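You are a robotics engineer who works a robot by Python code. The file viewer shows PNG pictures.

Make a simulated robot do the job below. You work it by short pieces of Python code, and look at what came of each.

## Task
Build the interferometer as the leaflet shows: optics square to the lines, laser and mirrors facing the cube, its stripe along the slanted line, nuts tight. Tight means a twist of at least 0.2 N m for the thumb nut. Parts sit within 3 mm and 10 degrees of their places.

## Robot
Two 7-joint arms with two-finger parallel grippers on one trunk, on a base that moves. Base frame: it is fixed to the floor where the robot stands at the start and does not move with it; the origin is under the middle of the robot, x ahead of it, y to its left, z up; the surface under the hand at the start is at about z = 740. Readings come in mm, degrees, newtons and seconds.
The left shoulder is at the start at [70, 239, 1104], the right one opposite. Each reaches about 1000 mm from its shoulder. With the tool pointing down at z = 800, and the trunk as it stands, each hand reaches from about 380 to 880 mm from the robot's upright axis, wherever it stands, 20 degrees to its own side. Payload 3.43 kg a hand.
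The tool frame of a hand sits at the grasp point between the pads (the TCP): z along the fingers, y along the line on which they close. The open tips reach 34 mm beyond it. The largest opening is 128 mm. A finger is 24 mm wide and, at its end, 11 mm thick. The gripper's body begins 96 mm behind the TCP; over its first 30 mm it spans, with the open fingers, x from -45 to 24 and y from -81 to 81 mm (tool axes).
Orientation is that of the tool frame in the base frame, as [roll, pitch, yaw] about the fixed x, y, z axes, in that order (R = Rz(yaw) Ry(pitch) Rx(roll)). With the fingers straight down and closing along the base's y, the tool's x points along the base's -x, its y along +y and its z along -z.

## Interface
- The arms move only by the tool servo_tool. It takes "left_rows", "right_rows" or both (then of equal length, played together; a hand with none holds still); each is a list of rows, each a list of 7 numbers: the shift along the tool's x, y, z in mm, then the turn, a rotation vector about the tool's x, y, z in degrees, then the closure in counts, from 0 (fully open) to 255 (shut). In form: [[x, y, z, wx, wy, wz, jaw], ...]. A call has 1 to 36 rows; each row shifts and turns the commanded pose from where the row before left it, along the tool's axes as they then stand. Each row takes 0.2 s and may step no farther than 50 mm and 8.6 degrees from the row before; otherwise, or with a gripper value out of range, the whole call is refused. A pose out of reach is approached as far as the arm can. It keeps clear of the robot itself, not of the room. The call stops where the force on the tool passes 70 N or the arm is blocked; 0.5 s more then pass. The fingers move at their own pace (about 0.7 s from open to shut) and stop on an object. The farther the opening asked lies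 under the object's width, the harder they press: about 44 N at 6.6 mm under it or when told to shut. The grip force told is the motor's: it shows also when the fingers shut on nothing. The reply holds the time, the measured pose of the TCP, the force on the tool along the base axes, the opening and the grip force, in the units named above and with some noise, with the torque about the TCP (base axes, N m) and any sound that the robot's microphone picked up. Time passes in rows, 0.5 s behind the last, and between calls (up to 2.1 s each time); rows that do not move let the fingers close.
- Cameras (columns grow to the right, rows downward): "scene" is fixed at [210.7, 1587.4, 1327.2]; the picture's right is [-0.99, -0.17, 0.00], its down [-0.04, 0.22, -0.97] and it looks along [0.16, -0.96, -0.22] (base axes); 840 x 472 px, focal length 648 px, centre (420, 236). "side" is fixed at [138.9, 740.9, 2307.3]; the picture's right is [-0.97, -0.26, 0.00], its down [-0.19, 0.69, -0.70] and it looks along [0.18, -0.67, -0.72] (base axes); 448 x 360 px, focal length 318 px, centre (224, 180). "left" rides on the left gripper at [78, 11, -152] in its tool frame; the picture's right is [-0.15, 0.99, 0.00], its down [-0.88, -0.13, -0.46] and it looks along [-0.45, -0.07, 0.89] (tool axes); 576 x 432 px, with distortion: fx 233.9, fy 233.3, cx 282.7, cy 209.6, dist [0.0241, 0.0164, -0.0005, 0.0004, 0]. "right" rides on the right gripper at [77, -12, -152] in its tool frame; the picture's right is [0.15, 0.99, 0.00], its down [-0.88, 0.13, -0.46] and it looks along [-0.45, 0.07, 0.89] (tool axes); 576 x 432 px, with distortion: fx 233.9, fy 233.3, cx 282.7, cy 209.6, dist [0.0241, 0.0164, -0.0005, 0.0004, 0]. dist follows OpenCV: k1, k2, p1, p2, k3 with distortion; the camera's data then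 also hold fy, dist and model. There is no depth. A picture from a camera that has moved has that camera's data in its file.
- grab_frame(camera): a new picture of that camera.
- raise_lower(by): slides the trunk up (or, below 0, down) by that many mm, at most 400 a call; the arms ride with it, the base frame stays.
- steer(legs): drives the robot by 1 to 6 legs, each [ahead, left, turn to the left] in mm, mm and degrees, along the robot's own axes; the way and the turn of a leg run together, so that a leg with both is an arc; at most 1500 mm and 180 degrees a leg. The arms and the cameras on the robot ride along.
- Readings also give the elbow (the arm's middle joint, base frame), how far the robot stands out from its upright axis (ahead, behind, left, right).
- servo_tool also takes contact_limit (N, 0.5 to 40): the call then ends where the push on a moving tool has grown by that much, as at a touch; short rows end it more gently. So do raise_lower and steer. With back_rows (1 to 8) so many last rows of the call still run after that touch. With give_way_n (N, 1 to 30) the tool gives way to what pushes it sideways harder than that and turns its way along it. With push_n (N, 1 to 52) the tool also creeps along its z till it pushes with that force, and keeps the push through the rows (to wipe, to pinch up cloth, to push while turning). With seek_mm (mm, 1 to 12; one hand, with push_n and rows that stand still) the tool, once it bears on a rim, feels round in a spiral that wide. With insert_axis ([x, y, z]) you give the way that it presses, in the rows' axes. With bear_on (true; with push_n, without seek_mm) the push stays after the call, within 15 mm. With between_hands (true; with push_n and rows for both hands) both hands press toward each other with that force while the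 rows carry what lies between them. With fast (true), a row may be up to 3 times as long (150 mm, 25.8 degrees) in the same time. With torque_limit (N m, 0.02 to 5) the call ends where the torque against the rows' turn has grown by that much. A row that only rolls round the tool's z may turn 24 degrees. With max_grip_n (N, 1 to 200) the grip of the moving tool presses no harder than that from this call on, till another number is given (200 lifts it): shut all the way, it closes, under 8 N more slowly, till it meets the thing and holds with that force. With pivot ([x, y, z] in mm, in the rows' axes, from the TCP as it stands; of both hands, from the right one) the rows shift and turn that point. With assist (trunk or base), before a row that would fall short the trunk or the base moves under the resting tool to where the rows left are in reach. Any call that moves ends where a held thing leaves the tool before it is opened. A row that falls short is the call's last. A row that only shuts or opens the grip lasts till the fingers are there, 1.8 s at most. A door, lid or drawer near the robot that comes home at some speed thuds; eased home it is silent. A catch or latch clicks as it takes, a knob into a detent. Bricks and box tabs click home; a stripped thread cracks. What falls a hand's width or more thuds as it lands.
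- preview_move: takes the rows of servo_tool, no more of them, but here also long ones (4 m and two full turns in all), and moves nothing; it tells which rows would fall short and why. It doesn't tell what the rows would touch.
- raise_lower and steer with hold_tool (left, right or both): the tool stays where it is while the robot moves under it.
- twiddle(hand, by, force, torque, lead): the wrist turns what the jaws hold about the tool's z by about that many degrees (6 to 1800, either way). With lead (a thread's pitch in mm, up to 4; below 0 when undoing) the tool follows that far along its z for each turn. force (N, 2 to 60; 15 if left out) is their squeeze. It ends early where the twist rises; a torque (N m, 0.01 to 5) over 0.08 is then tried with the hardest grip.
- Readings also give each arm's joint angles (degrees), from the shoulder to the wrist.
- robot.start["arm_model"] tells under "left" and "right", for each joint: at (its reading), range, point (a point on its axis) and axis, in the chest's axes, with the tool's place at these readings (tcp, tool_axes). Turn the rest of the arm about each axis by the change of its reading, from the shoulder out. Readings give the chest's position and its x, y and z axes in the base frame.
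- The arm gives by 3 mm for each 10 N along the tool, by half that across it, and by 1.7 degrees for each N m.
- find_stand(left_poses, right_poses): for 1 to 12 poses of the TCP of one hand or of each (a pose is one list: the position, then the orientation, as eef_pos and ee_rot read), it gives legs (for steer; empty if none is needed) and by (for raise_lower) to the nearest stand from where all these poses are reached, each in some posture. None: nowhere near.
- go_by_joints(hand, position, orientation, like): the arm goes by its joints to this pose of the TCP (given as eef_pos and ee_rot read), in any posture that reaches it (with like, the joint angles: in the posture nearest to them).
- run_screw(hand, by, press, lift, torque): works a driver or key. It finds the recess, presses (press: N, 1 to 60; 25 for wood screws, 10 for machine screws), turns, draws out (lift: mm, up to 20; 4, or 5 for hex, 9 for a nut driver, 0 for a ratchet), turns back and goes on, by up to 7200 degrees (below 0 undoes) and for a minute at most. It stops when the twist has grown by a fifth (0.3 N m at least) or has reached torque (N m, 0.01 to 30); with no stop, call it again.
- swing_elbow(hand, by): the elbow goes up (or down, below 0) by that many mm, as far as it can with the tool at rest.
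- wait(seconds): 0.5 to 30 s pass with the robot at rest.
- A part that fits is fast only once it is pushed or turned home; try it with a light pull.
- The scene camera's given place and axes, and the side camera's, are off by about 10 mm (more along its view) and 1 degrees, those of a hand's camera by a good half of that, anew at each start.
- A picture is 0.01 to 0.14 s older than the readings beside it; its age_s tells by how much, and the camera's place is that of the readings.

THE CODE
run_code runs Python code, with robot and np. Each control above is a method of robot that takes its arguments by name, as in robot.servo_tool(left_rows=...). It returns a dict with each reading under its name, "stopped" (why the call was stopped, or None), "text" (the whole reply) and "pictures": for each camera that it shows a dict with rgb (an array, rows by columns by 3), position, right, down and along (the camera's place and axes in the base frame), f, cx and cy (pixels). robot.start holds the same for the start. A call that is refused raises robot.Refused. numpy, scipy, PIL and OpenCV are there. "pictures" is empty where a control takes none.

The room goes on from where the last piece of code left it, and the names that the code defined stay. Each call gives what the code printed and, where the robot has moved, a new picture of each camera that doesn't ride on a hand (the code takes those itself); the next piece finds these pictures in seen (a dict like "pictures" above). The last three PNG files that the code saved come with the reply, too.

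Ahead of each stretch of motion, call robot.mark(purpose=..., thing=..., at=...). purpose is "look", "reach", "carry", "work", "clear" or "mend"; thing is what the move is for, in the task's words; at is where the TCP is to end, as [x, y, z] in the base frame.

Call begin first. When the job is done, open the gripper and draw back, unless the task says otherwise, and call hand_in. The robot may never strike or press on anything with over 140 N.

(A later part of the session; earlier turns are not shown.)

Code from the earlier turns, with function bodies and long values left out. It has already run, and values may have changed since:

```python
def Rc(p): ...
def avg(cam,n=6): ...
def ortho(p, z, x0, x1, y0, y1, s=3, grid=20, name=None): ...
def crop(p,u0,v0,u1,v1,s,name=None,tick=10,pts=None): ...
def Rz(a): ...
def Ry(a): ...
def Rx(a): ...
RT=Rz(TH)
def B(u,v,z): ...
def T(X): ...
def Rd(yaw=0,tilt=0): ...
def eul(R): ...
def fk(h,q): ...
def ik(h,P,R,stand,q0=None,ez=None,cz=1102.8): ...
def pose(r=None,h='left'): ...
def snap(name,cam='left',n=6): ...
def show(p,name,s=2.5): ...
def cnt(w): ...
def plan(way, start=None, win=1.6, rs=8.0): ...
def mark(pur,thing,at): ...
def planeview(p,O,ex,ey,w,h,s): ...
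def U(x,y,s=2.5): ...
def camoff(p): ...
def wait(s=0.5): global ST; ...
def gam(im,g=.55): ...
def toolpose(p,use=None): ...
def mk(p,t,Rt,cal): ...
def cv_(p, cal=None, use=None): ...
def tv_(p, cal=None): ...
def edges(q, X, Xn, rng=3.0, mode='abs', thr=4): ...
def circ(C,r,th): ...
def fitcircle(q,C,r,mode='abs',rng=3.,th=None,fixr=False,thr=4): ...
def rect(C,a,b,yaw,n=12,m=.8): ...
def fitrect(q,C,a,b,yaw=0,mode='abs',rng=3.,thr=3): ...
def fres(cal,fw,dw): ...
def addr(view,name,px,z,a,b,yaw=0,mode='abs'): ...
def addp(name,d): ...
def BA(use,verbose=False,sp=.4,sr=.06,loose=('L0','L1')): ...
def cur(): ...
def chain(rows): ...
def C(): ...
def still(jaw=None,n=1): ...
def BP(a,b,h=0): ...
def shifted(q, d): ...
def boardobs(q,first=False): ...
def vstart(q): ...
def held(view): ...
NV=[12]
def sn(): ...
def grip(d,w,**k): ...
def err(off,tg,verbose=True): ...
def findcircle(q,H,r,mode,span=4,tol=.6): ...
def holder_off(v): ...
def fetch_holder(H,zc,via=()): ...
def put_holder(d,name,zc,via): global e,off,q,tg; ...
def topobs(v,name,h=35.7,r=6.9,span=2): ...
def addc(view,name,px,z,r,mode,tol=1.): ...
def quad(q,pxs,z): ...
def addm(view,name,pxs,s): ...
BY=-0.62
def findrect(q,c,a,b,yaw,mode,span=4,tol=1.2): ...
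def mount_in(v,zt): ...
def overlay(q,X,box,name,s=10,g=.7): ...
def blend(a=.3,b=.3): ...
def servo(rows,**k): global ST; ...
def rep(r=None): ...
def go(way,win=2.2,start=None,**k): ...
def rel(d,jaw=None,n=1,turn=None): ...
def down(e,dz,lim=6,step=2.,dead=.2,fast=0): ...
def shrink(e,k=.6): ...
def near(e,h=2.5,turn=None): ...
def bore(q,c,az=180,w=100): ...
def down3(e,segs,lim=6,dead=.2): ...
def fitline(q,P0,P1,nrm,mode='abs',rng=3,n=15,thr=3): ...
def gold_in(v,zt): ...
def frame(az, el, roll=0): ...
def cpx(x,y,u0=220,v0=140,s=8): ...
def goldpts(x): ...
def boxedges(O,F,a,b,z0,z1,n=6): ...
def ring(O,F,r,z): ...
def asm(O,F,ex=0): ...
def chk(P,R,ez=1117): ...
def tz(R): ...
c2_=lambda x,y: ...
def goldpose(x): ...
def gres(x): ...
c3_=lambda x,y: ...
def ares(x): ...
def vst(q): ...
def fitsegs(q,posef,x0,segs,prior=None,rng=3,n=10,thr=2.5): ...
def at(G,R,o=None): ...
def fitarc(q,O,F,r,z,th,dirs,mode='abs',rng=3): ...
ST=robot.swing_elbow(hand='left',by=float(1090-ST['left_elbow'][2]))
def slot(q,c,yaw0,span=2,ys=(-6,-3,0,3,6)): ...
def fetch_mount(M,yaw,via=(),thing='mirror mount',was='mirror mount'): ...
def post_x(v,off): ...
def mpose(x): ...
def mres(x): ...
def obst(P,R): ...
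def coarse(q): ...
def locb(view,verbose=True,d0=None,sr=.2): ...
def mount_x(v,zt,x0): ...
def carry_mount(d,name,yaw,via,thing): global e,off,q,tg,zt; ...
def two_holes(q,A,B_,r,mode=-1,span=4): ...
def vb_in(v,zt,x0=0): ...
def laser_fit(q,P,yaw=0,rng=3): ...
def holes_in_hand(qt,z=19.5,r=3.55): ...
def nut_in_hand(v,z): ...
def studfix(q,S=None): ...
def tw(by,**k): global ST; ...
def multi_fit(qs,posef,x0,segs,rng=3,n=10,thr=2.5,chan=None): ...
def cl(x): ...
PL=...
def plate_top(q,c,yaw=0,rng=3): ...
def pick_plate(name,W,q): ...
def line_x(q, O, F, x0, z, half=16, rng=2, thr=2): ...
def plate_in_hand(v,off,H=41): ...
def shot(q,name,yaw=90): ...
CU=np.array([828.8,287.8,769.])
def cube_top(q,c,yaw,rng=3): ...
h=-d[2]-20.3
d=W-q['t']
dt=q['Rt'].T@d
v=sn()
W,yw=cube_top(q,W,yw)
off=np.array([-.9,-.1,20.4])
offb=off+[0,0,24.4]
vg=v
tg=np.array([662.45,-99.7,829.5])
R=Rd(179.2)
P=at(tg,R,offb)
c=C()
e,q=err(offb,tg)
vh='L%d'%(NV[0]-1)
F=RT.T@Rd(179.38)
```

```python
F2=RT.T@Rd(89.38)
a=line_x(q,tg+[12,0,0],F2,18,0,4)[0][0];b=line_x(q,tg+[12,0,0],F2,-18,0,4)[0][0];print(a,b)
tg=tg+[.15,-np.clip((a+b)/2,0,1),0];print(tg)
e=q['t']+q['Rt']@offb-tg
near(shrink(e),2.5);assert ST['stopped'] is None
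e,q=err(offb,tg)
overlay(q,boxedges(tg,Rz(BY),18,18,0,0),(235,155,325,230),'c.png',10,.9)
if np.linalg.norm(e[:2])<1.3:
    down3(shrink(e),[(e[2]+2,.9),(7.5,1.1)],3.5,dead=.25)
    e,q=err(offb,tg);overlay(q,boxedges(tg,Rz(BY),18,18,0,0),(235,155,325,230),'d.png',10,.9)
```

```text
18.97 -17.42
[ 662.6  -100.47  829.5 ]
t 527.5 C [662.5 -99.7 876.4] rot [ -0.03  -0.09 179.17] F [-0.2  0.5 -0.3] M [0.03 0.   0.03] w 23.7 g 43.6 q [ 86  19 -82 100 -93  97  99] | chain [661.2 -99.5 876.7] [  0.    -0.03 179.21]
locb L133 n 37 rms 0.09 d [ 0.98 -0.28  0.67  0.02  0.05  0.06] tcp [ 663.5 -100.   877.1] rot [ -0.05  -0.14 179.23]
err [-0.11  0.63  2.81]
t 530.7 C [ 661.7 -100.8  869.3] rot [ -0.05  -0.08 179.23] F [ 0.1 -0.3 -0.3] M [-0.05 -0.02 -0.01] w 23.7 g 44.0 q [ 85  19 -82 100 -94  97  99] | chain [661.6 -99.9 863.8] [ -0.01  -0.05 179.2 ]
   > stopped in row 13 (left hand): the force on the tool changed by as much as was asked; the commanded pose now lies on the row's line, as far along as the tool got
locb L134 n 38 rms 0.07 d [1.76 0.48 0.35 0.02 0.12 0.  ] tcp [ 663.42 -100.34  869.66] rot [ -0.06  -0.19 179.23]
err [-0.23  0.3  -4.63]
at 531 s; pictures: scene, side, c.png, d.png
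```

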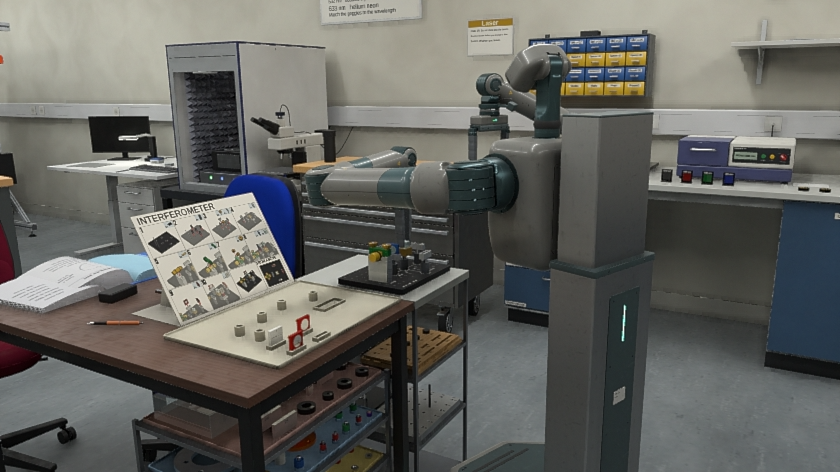

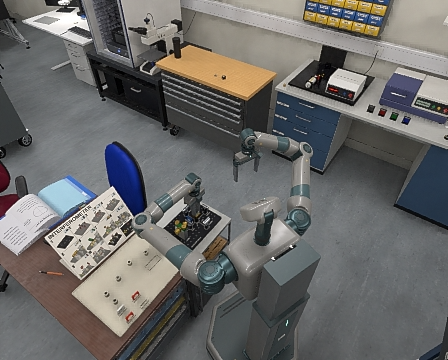

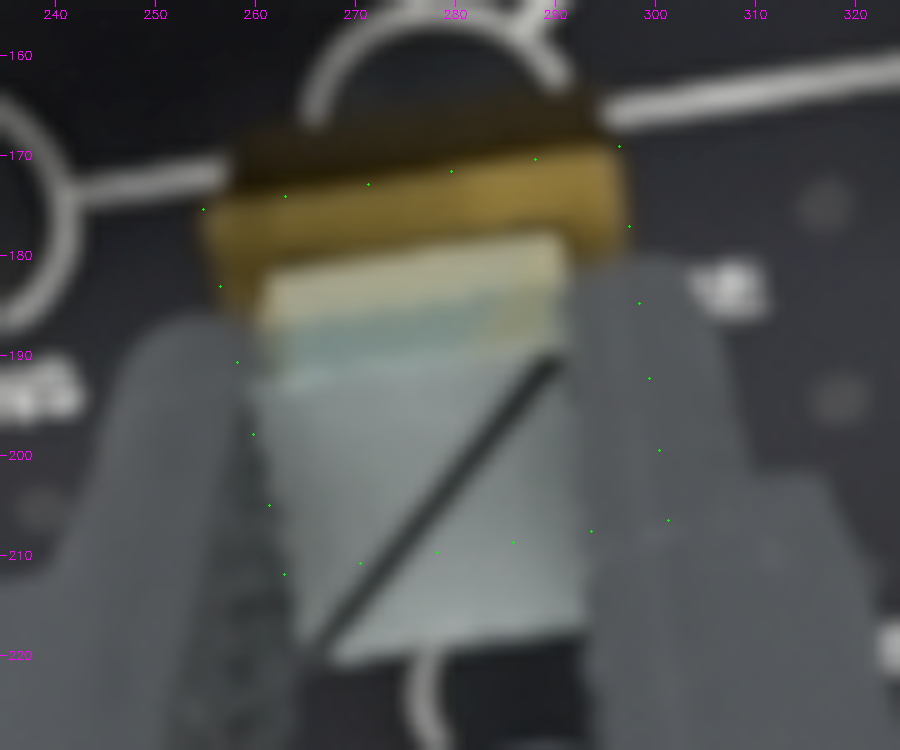

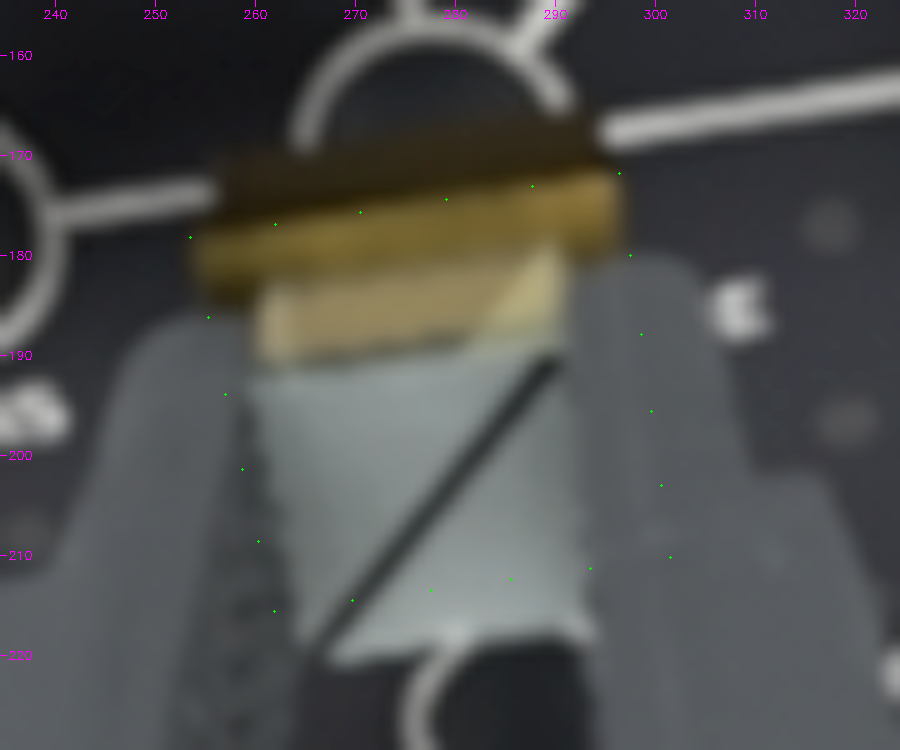

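```python
q132=locb('L132',False)
SL={}
for k,(a,b,y) in dict(m1=(82,0,0),m2=(0,-82,90)).items():
    for qq in (q,q132): SL[k]=slot(qq,BP(a,b,65.8),y+BY);print(k,SL[k])
c=C();mark('clear','cube',c+[0,0,55])
servo(still(cnt(35)))
P=PL['mA']+[0,0,42];R=Rd(180)
mark('reach','mirror',P)
go([(c+[0,0,44],None,16,cnt(35)),(c+[-3,35,62],R,30,cnt(40)),((640,120,925),R,42,cnt(52)),(P+[2,-28,38],R,40,cnt(60)),(P,R,16,cnt(60))])
assert ST['stopped'] is None;print(T(ST['left_elbow']))
v=sn();q=cv_(v);W,yw=plate_top(q,PL['mA']);print(W-q['t'],yw)
show(q,'cur.png',2);overlay(q,boxedges(W,Rz(yw),3.9,19.9,0,-41),(235,155,325,225),'c.png',11,.8)
```

```text
m1 (array([744.7 , -99.75, 825.1 ]), array([ 8.94, 40.23, -0.53]), np.float64(0.14), array([10, 12, 12, 12]))
m1 (array([744.68, -99.89, 825.1 ]), array([ 8.71, 40.3 , -0.99]), np.float64(0.14), array([12, 12, 12, 12]))
m2 (array([ 662.18, -181.62,  825.1 ]), array([ 8.14, 39.75, 89.77]), np.float64(0.09), array([12, 12, 12, 12]))
m2 (array([ 662.26, -181.68,  825.1 ]), array([ 8.17, 39.9 , 89.14]), np.float64(0.08), array([12, 12, 12, 12]))
t 531.3 C [ 660.  -100.5  868.9] rot [ -0.06  -0.09 179.25] F [0.1 0.5 0.1] M [-0.    0.01 -0.01] w 34.6 g 0.0 q [ 85  19 -82 100 -94  97  99] | chain [ 661.7 -100.8  869.3] [ -0.02  -0.05 179.21]
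   > left_mean force: [-0.05, -0.27, -0.25]
aim [612.7 440.5 826. ]
t 536.7 C [612.2 441.7 826.9] rot [ -0.18  -0.15 179.99] F [ 0.  -0.1  0.7] M [ 0.02  0.02 -0.02] w 58.7 g 0.1 q [ 78  97 -86 130 -94  84  52] | chain [612.7 440.5 826. ] [  0.   0. 180.]
[ 381.07  685.78 1107.6 ]
fit [609.88 440.68  -0.55] res [-0.15  0.2   0.09 -0.09] [10 10 10 10]
[ -2.31  -1.   -42.94] -0.5534058277650233
at 537 s; pictures: scene, side, cur.png, c.png
```

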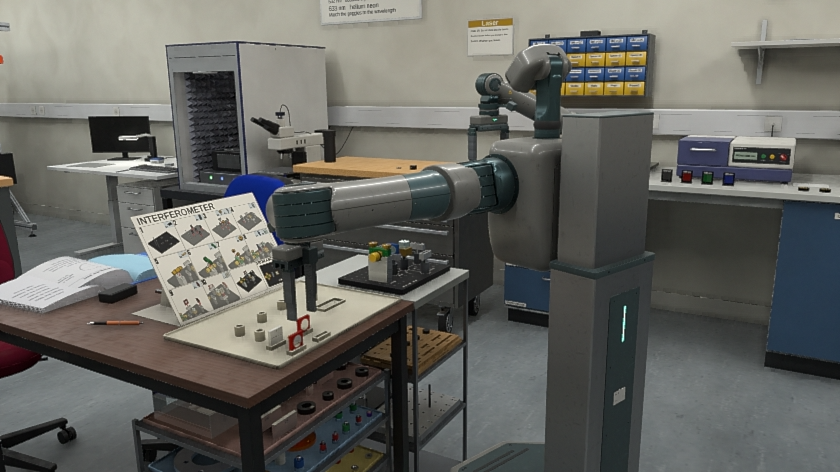

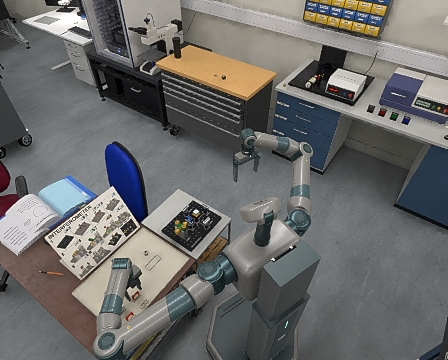

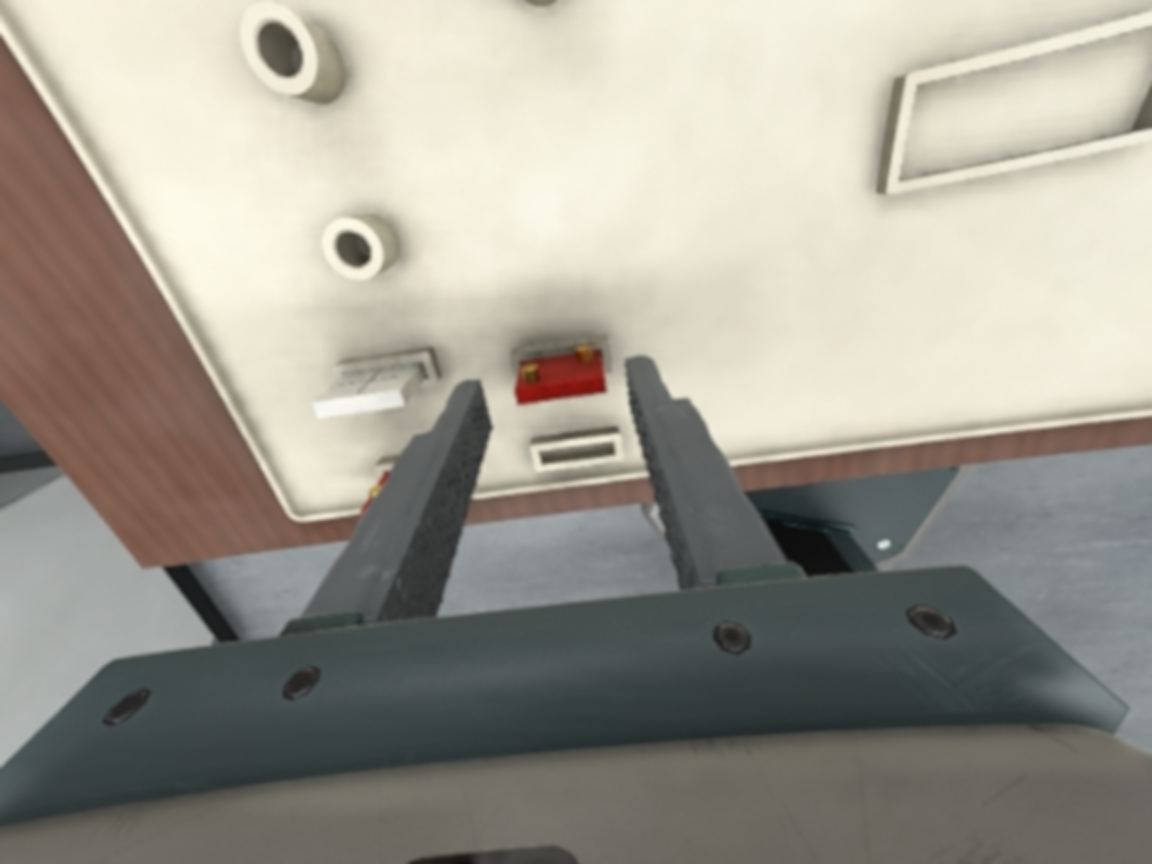

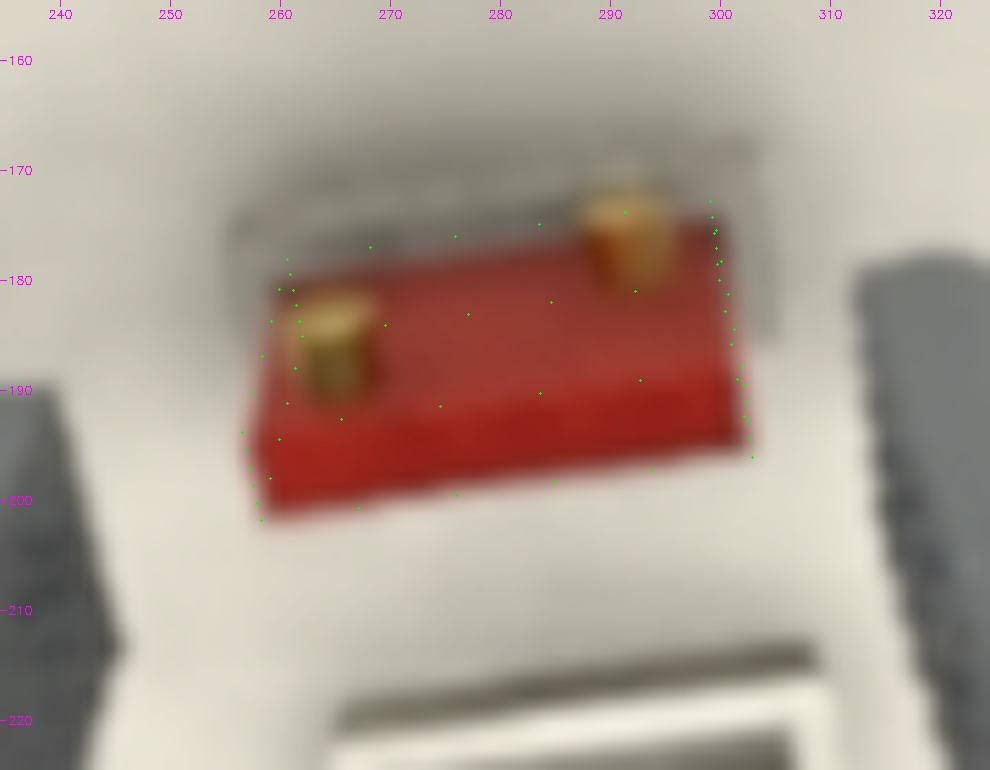

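```python
def pick_plate(name,W,q,yw=0,zt=11.3):
    d=W-q['t'];h=-d[2]-zt;mark('reach',name,W+[0,0,zt])
    servo(rel((d[0]*.55,d[1]*.55,-h*.3),cnt(56),turn=(0,0,yw*.6))+rel((0,0,-h*.36),cnt(52))+rel((0,0,-h*.24),cnt(49))+rel((0,0,-h*.1),cnt(47)));assert ST['stopped'] is None
    q=cv_(sn());W,yw=plate_top(q,W);d=W-q['t'];dt=q['Rt'].T@d;print(d,dt,yw)
    if abs(dt[1])>.9 or abs(dt[0])>2.5 or dt[2]<zt-1.1: grip((d[0]*.55,d[1]*.55,(zt-dt[2])*.6),47)
    else: servo(still(255))
    v=sn();q=cv_(v);W,yw=plate_top(q,W);print(q['Rt'].T@(W-q['t']),yw)
    overlay(q,boxedges(W,Rz(yw),3.9,19.9,0,-41),(235,170,325,240),'c.png',11,.8);return v,q,W
v,q,W=pick_plate('mirror',W,q,yw)
```

```text
t 538.0 C [610.7 440.1 795. ] rot [  0.34  -0.19 179.97] F [-0.7  0.1 -0.3] M [ 0.01  0.01 -0.01] w 46.9 g 0.0 q [ 75  97 -89 129 -97  78  52] | chain [611.3 440.3 794.6] [ -0.04  -0.04 179.67]
fit [609.37 438.76  -1.1 ] res [-0.23  0.11  0.12 -0.07] [10 10 10 10]
[ -1.3   -1.36 -10.99] [-1.26  1.29 11.  ] -1.1035995284651197
t 539.3 C [610.3 440.2 795.4] rot [   0.24   -0.03 -180.  ] F [-0.2 -0.8 -0.5] M [0.   0.05 0.01] w 38.6 g 44.0 q [ 75  97 -89 129 -97  78  53] | chain [610.4 439.5 794.9] [  0.05  -0.07 179.74]
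   > left_mean force: [-0.06, 0.16, 0.19]
fit [608.61 440.67  -0.58] res [-0.26  0.2   0.01  0.  ] [10 10 10 10]
[-1.68 -0.56 11.4 ] -0.5842173484776803
at 539 s; pictures: scene, side, c.png
```

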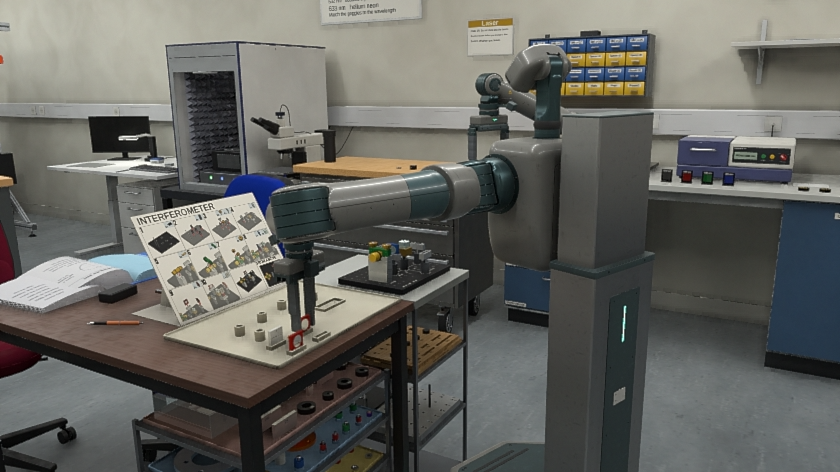

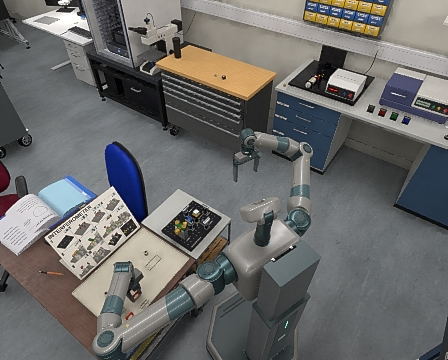

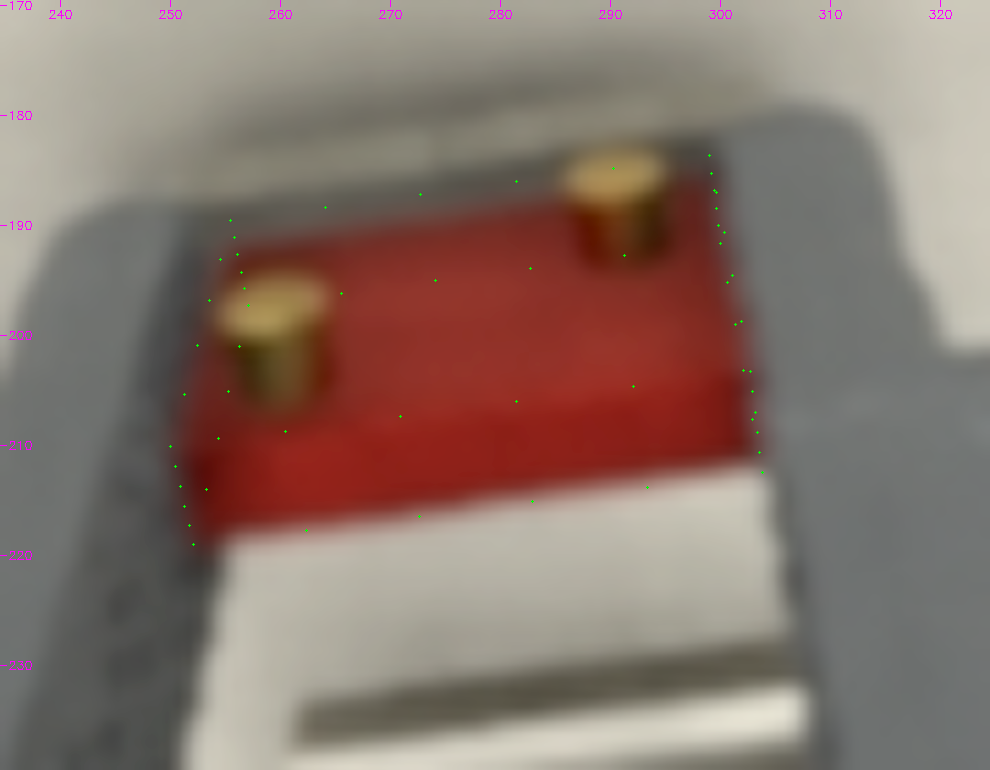

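```python
off=q['Rt'].T@(W-q['t']);off[1]=-.15;offb=off+[0,0,41];vg=v
tg=np.array([662.,-181.5,825.1]);R=Rd(89.6);P=at(tg,R,offb);print(P)
mark('carry','mirror',P+[0,0,-14])
c=C()
go([(c+[0,0,20],None,9),(c+[8,-22,48],None,18),((690,260,865),Rd(155),28),((762,70,900),Rd(120),28),((757,-70,908),Rd(98),28),(P+[70,22,30],R,24),(P+[14,2,30],R,18),(P+[0,0,25],R,11)])
assert ST['stopped'] is None;print(T(ST['left_elbow']))
e,q=err(offb,tg);vh='L%d'%(NV[0]-1)
print(slot(q,tg,90+BY));plate_in_hand(vh,off);plate_in_hand(vg,off)
F=RT.T@Rd(89.5);print('slot near, outer',line_x(q,tg,F,4.2,0),line_x(q,tg,F,8,0,21))
show(q,'cur.png',2);overlay(q,np.r_[boxedges(q['t']+q['Rt']@off,q['Rt'],3.8,19.6,0,41),boxedges(tg,Rz(90+BY),4.2,20.15,0,0)],(235,155,325,230),'c.png',12,.8)
```

```text
[ 661.84 -183.18  877.5 ]
aim [ 661.84 -183.18  902.5 ]
t 547.0 C [ 662.4 -183.6  901.6] rot [-0.17 -0.14 89.69] F [ 0.6  0.5 -0.2] M [-0.01  0.01 -0.01] w 38.6 g 44.0 q [ 90   8 -83  86 -91  97   7] | chain [ 661.8 -183.2  902.5] [-0.   0.  89.6]
[ 667.49  156.15 1100.8 ]
locb L138 n 13 rms 0.1 d [-0.14 -1.45  0.62  0.16  0.14  0.03] tcp [ 662.25 -185.01  902.25] rot [-0.03 -0.3  89.72]
err [ 0.44 -1.55 24.76]
(array([ 661.84, -182.04,  825.1 ]), array([ 8.53, 40.05, 89.14]), np.float64(0.39), array([ 0, 12, 12, 10]))
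bottom,topnear,topfar [(array([ 3.02, -0.36]), np.float64(0.13), 16), (array([2.07, 0.1 ]), np.float64(0.18), 17), (array([-6.14, -0.31]), np.float64(0.22), 17)]
bottom,topnear,topfar [(array([ 4.31, -0.98]), np.float64(0.18), 15), (array([1.92, 2.9 ]), np.float64(0.37), 16), (array([-5.41, -0.48]), np.float64(0.08), 17)]
slot near, outer (array([4.8, 0.3]), np.float64(0.05), 17) (array([ 9.06, -0.27]), np.float64(0.07), 17)
at 547 s; pictures: scene, side, cur.png, c.png
```

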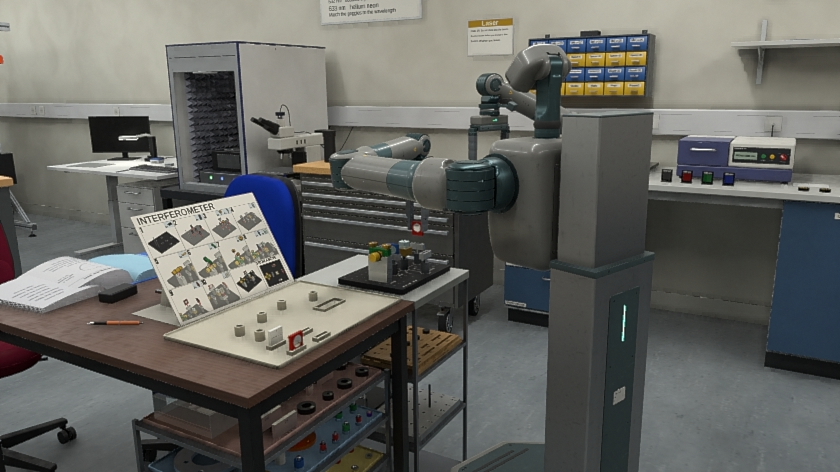

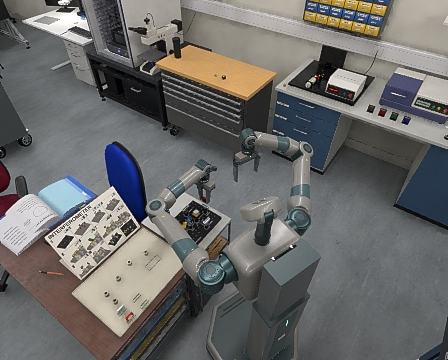

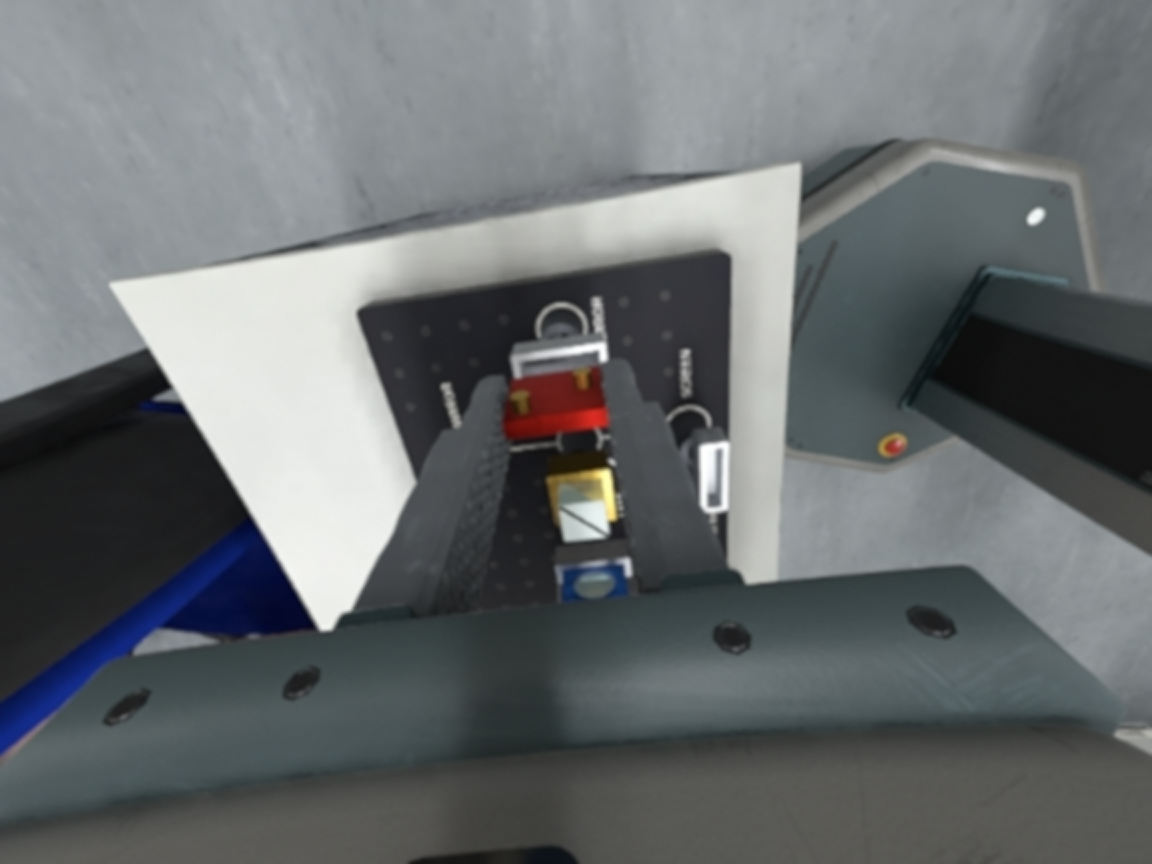

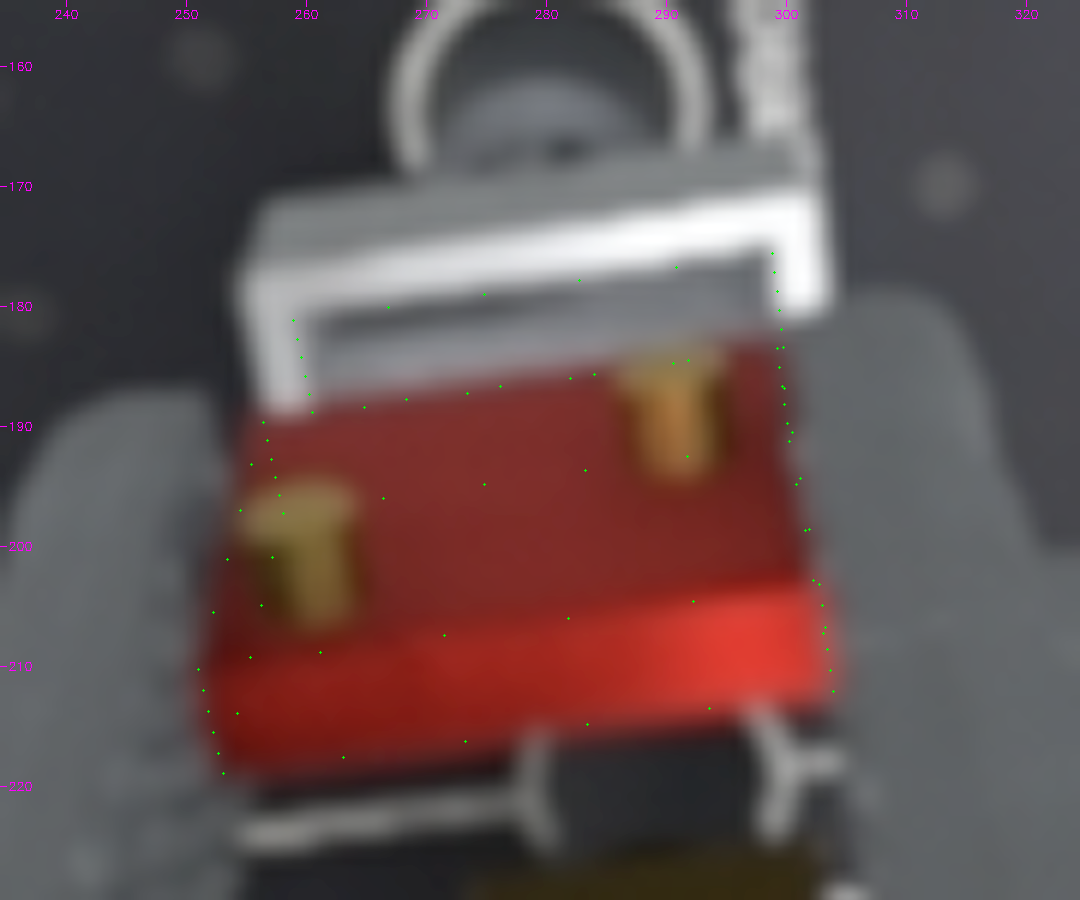

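```python
def insert_plate(q,yaw,turn=0):
    e=q['t']+q['Rt']@offb-tg;print(e)
    near(shrink(e),2.8,turn=(0,0,turn));assert ST['stopped'] is None
    e,q=err(offb,tg);shot(q,'c.png',yaw)
    if np.linalg.norm(e[:2])<1.3:
        down3(shrink(e),[(e[2]+2,.9),(10,2.5),(5.5,1.1)],3.5,dead=.25)
        e,q=err(offb,tg);shot(q,'d.png',yaw)
    return e,q
offb=np.array([-1.,-.1,52.9]);tg=np.array([661.9,-181.97,825.1])
e,q=insert_plate(q,90,-.25)
```

```text
[ 0.49 -1.76 24.25]
t 548.2 C [ 660.8 -181.   880.3] rot [-0.05 -0.21 89.17] F [ 0.  -0.4 -0.8] M [-0.01  0.02 -0.01] w 38.6 g 44.0 q [ 88   8 -84  86 -92  95   7] | chain [ 661.7 -182.1  880.8] [-0.04 -0.04 89.37]
locb L139 n 14 rms 0.07 d [ 0.83 -1.53 -0.1   0.04  0.07  0.05] tcp [ 661.63 -182.55  880.2 ] rot [ 0.02 -0.26 89.22]
err [-0.17  0.66  2.21]
t 551.4 C [ 660.8 -181.8  862.5] rot [-0.05 -0.22 89.17] F [ 0.1 -0.1  2.4] M [ 0.   -0.04  0.03] w 38.6 g 44.2 q [ 87   8 -85  86 -94  94   7] | chain [ 661.5 -182.1  860.4] [-0.05 -0.08 89.32]
locb L140 n 14 rms 0.1 d [ 0.75 -0.71 -0.61  0.15 -0.07 -0.08] tcp [ 661.51 -182.48  861.9 ] rot [-0.12 -0.37 89.09]
err [ -0.16   0.83 -16.1 ]
at 551 s; pictures: scene, side, c.png, d.png
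```

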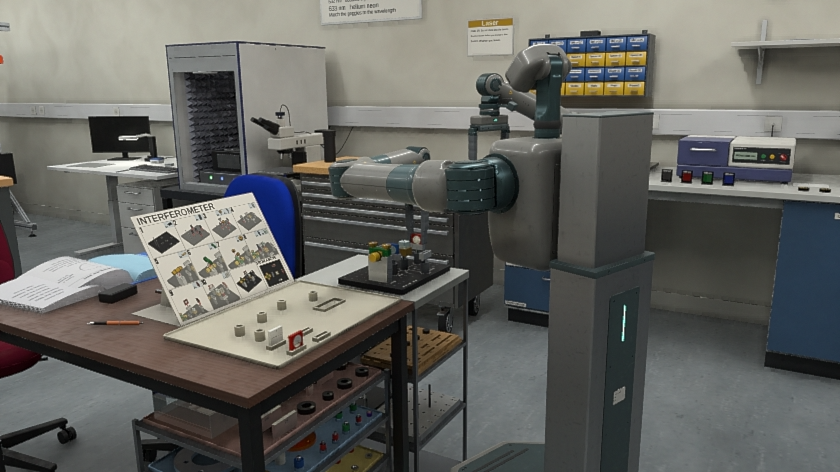

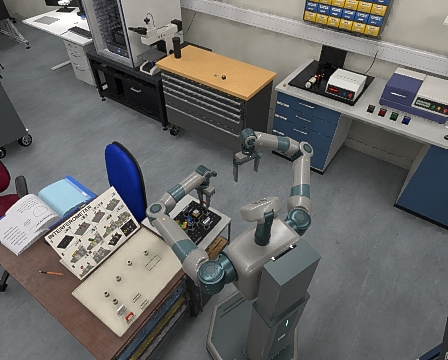

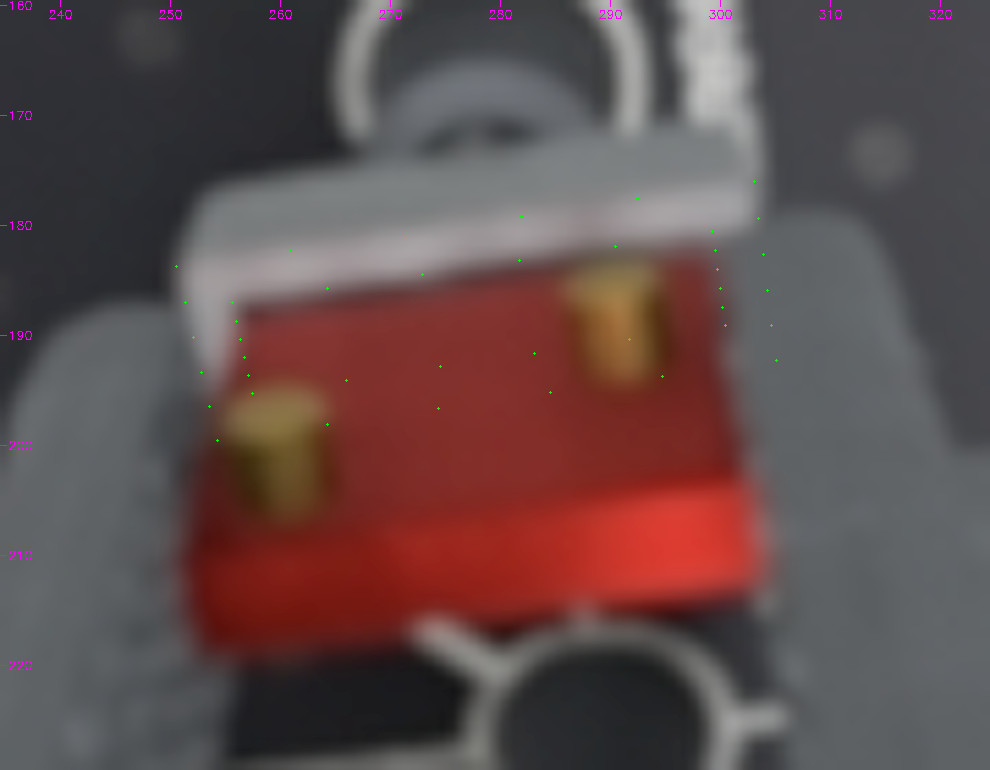

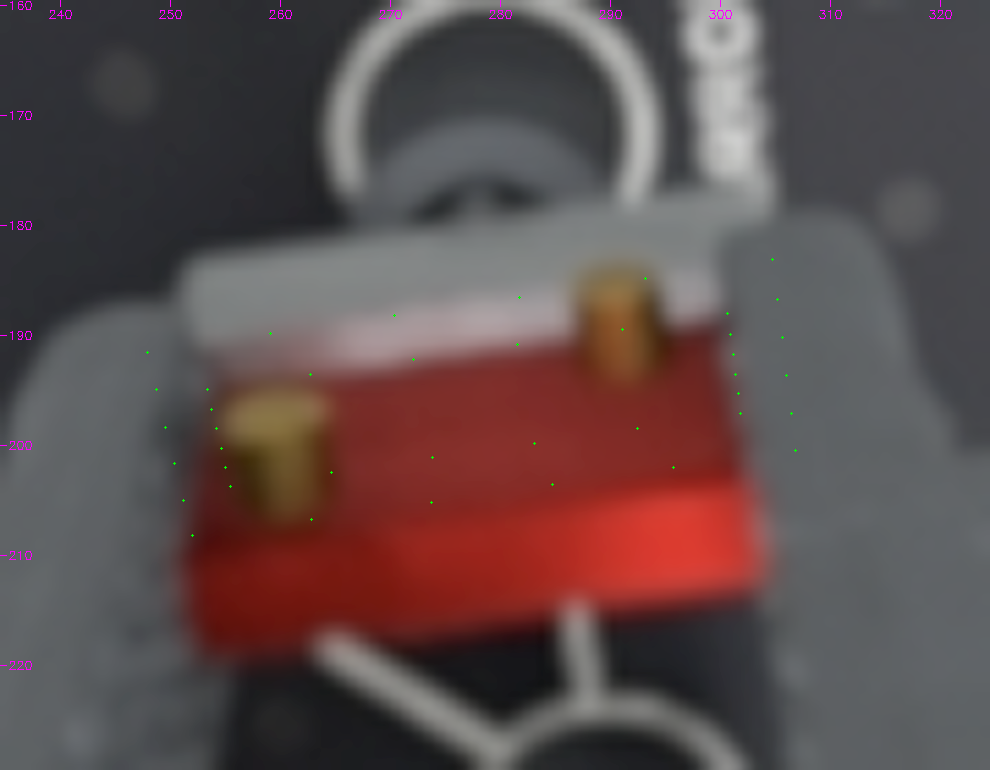

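```python
c=C();mark('clear','mirror',c+[0,0,55])
F=RT.T@Rd(89.3);O=np.array([*tg[:2],851.5])
print('held',line_x(q,O,F,3.,0),line_x(q,O,F,-4.8,0))
servo(still(cnt(50)))
vm2=sn();q=locb(vm2);print('free',line_x(q,O,F,3.,0),line_x(q,O,F,-4.8,0));shot(q,'d.png')
P=PL['mB']+[-1.5,0,42];R=Rd(180)
mark('reach','mirror',P)
go([(c+[0,0,50],None,16,cnt(50)),(c+[-6,40,70],Rd(95),32,cnt(50)),((615,130,930),Rd(135),44,cnt(54)),(P+[4,-30,40],Rd(177),42,cnt(60)),(P,R,16,cnt(60))])
assert ST['stopped'] is None;print(T(ST['left_elbow']))
v=sn();q=cv_(v);W,yw=plate_top(q,PL['mB']+[-1.5,0,0]);print(W-q['t'],yw)
show(q,'cur.png',2);overlay(q,boxedges(W,Rz(yw),3.9,19.9,0,-41),(235,155,325,225),'c.png',11,.8)
```

```text
held (array([2.96, 0.53]), np.float64(0.15), 17) (array([-5.31, -0.91]), np.float64(0.34), 15)
t 551.9 C [ 660.6 -181.1  859.5] rot [-0.1  -0.38 89.16] F [-0.1 -0.  -0.5] M [ 0.03 -0.02  0.  ] w 49.6 g 0.1 q [ 87   8 -85  86 -94  94   7] | chain [ 661.3 -182.   861.1] [-0.05 -0.11 89.28]
   > left_mean force: [-0.17, -0.12, 0.61]
locb L141 n 14 rms 0.11 d [ 1.14 -1.74  0.03  0.08  0.04  0.05] tcp [ 661.76 -182.87  859.57] rot [-0.06 -0.46 89.21]
free (array([3.1 , 0.23]), np.float64(0.23), 16) (array([-5.11, -0.72]), np.float64(0.27), 15)
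aim [558.  529.7 826. ]
t 558.2 C [555.9 530.2 824.5] rot [   0.      0.13 -179.91] F [-0.4 -0.6 -0.6] M [0.02 0.04 0.  ] w 58.8 g 0.0 q [ 82 112 -92 130 -94  80  37] | chain [558.  529.7 826. ] [  0.   0. 180.]
[ 267.23  703.86 1119.7 ]
fit [557.19 527.05  -0.68] res [ 0.37 -0.4   0.16 -0.13] [10 10 10 10]
[  1.31  -3.19 -40.52] -0.6788034755255394
at 558 s; pictures: scene, side, d.png, cur.png, c.png
```

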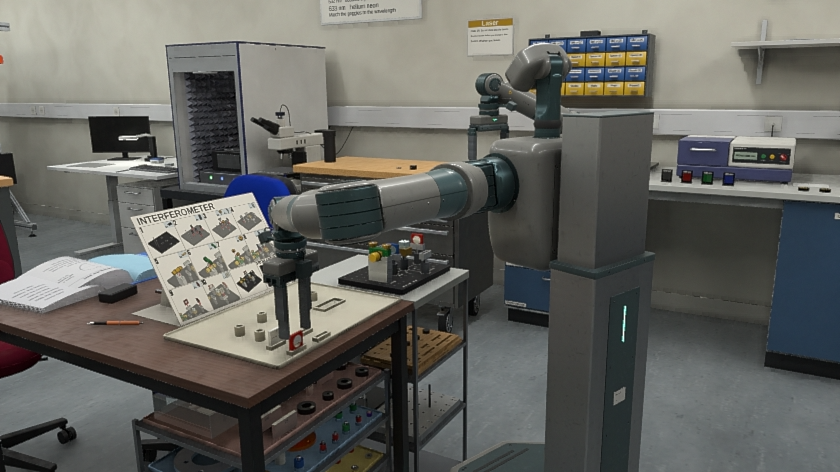

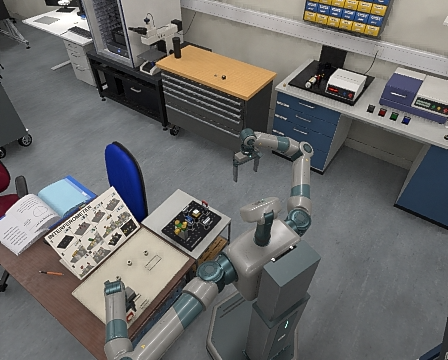

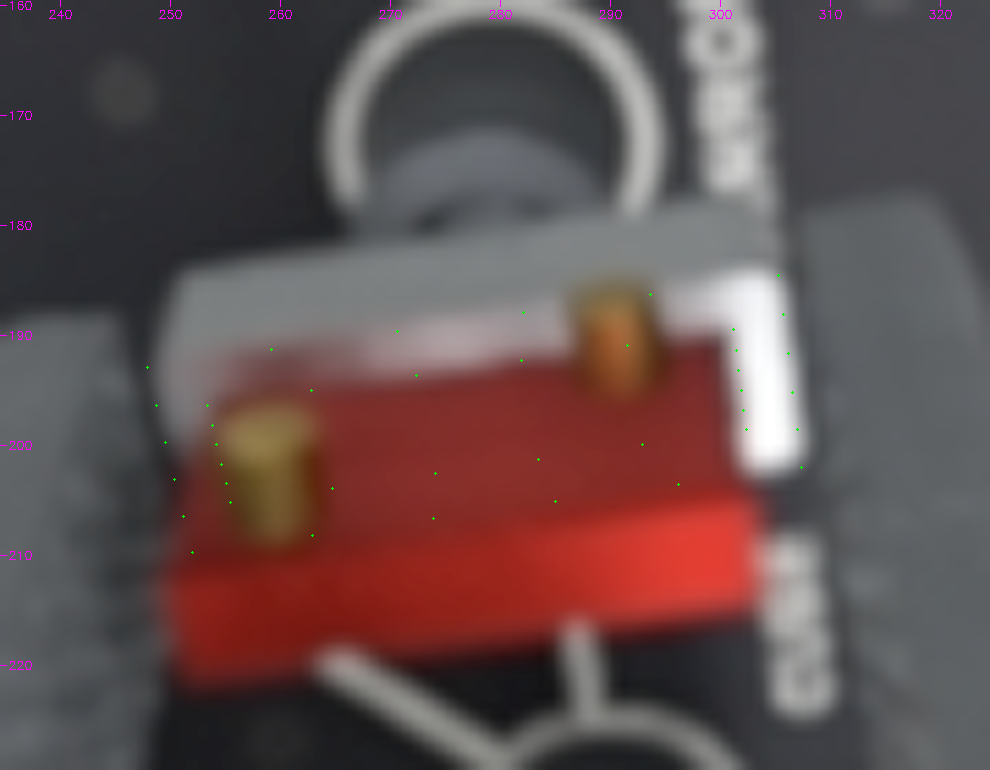

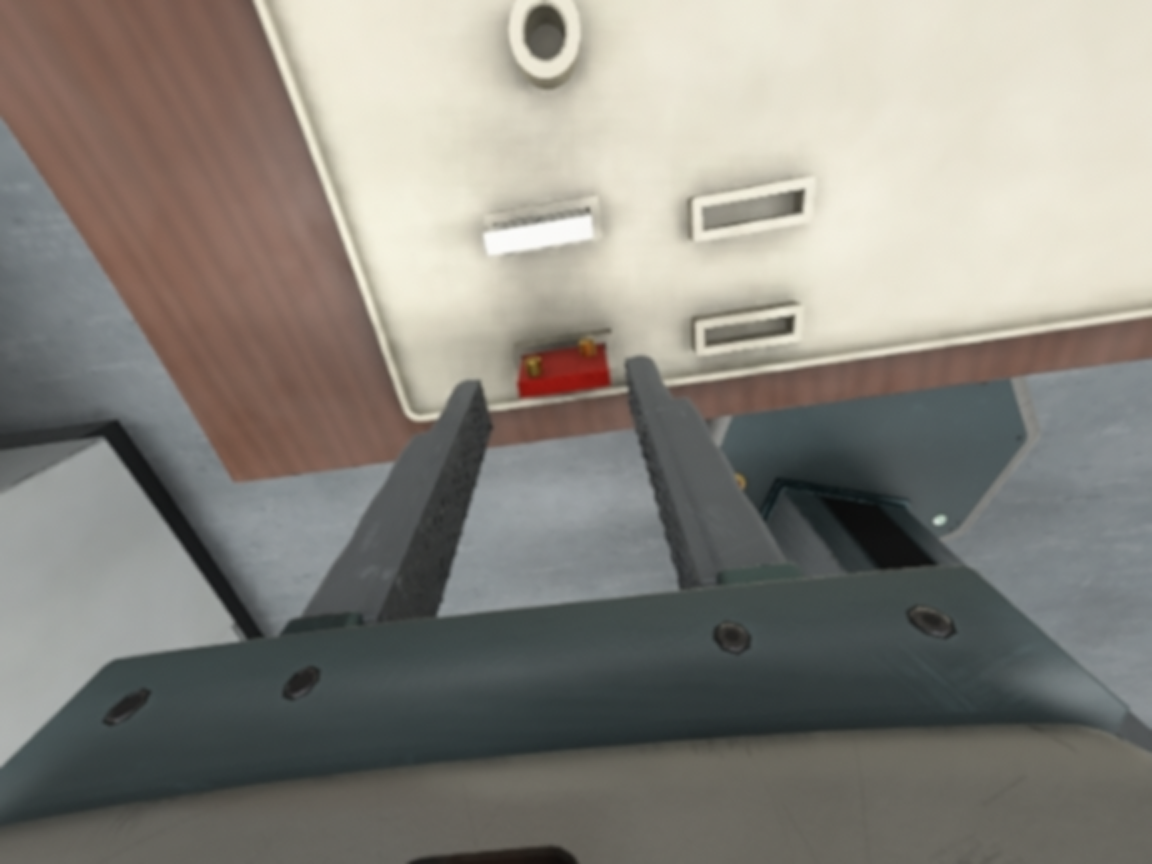

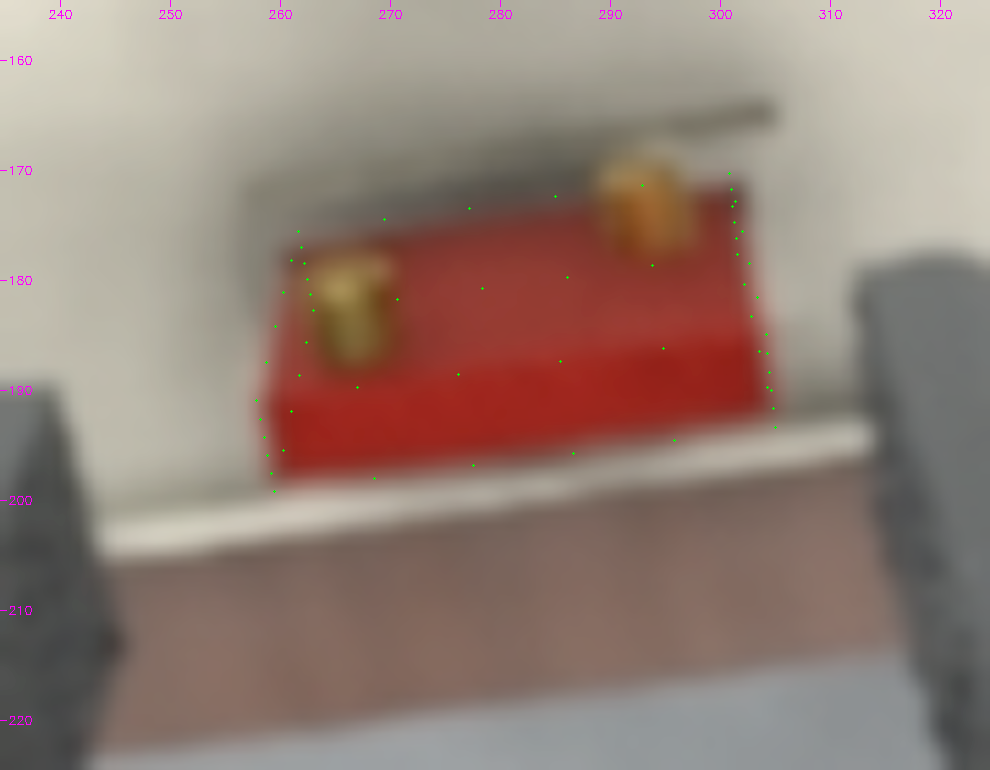

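```python
Ws,yws=plate_top(q,PL['screen']+[-2,-2,0]);print(Ws,yws)
v,q,W=pick_plate('mirror',W+[0,-.8,0],q,yw)
```

```text
fit [617.73 527.28   0.  ] res [ 0.31 -0.41 -0.32  0.29] [10 10 10 10]
[617.73 527.28 784.  ] 0.0044230547218741655
t 559.4 C [558.5 526.8 796.3] rot [ -0.03  -0.03 179.45] F [-0.4  0.   0.5] M [-0.01  0.02 -0.02] w 48.7 g 0.1 q [ 80 111 -95 129 -96  76  38] | chain [558.1 527.7 796.3] [  0.     0.03 179.61]
fit [557.24 527.82   0.46] res [-0.1   0.09 -0.43  0.21] [10 10  9 10]
[ -1.23   0.99 -12.25] [-1.23 -0.98 12.25] 0.46160774161038587
t 560.3 C [556.4 527.4 794.8] rot [  0.12  -0.09 179.45] F [-0.4 -0.8  0.5] M [ 0.03 -0.02  0.02] w 38.7 g 43.7 q [ 80 111 -96 129 -97  76  37] | chain [557.5 528.  795.7] [ -0.01   0.02 179.57]
   > left_mean force: [-0.57, -0.19, 0.16]
fit [556.68 527.9    0.03] res [-0.03  0.05 -0.01  0.01] [10 10 10 10]
[ 0.34 -0.53 10.79] 0.026967938581011805
at 560 s; pictures: scene, side, c.png
```

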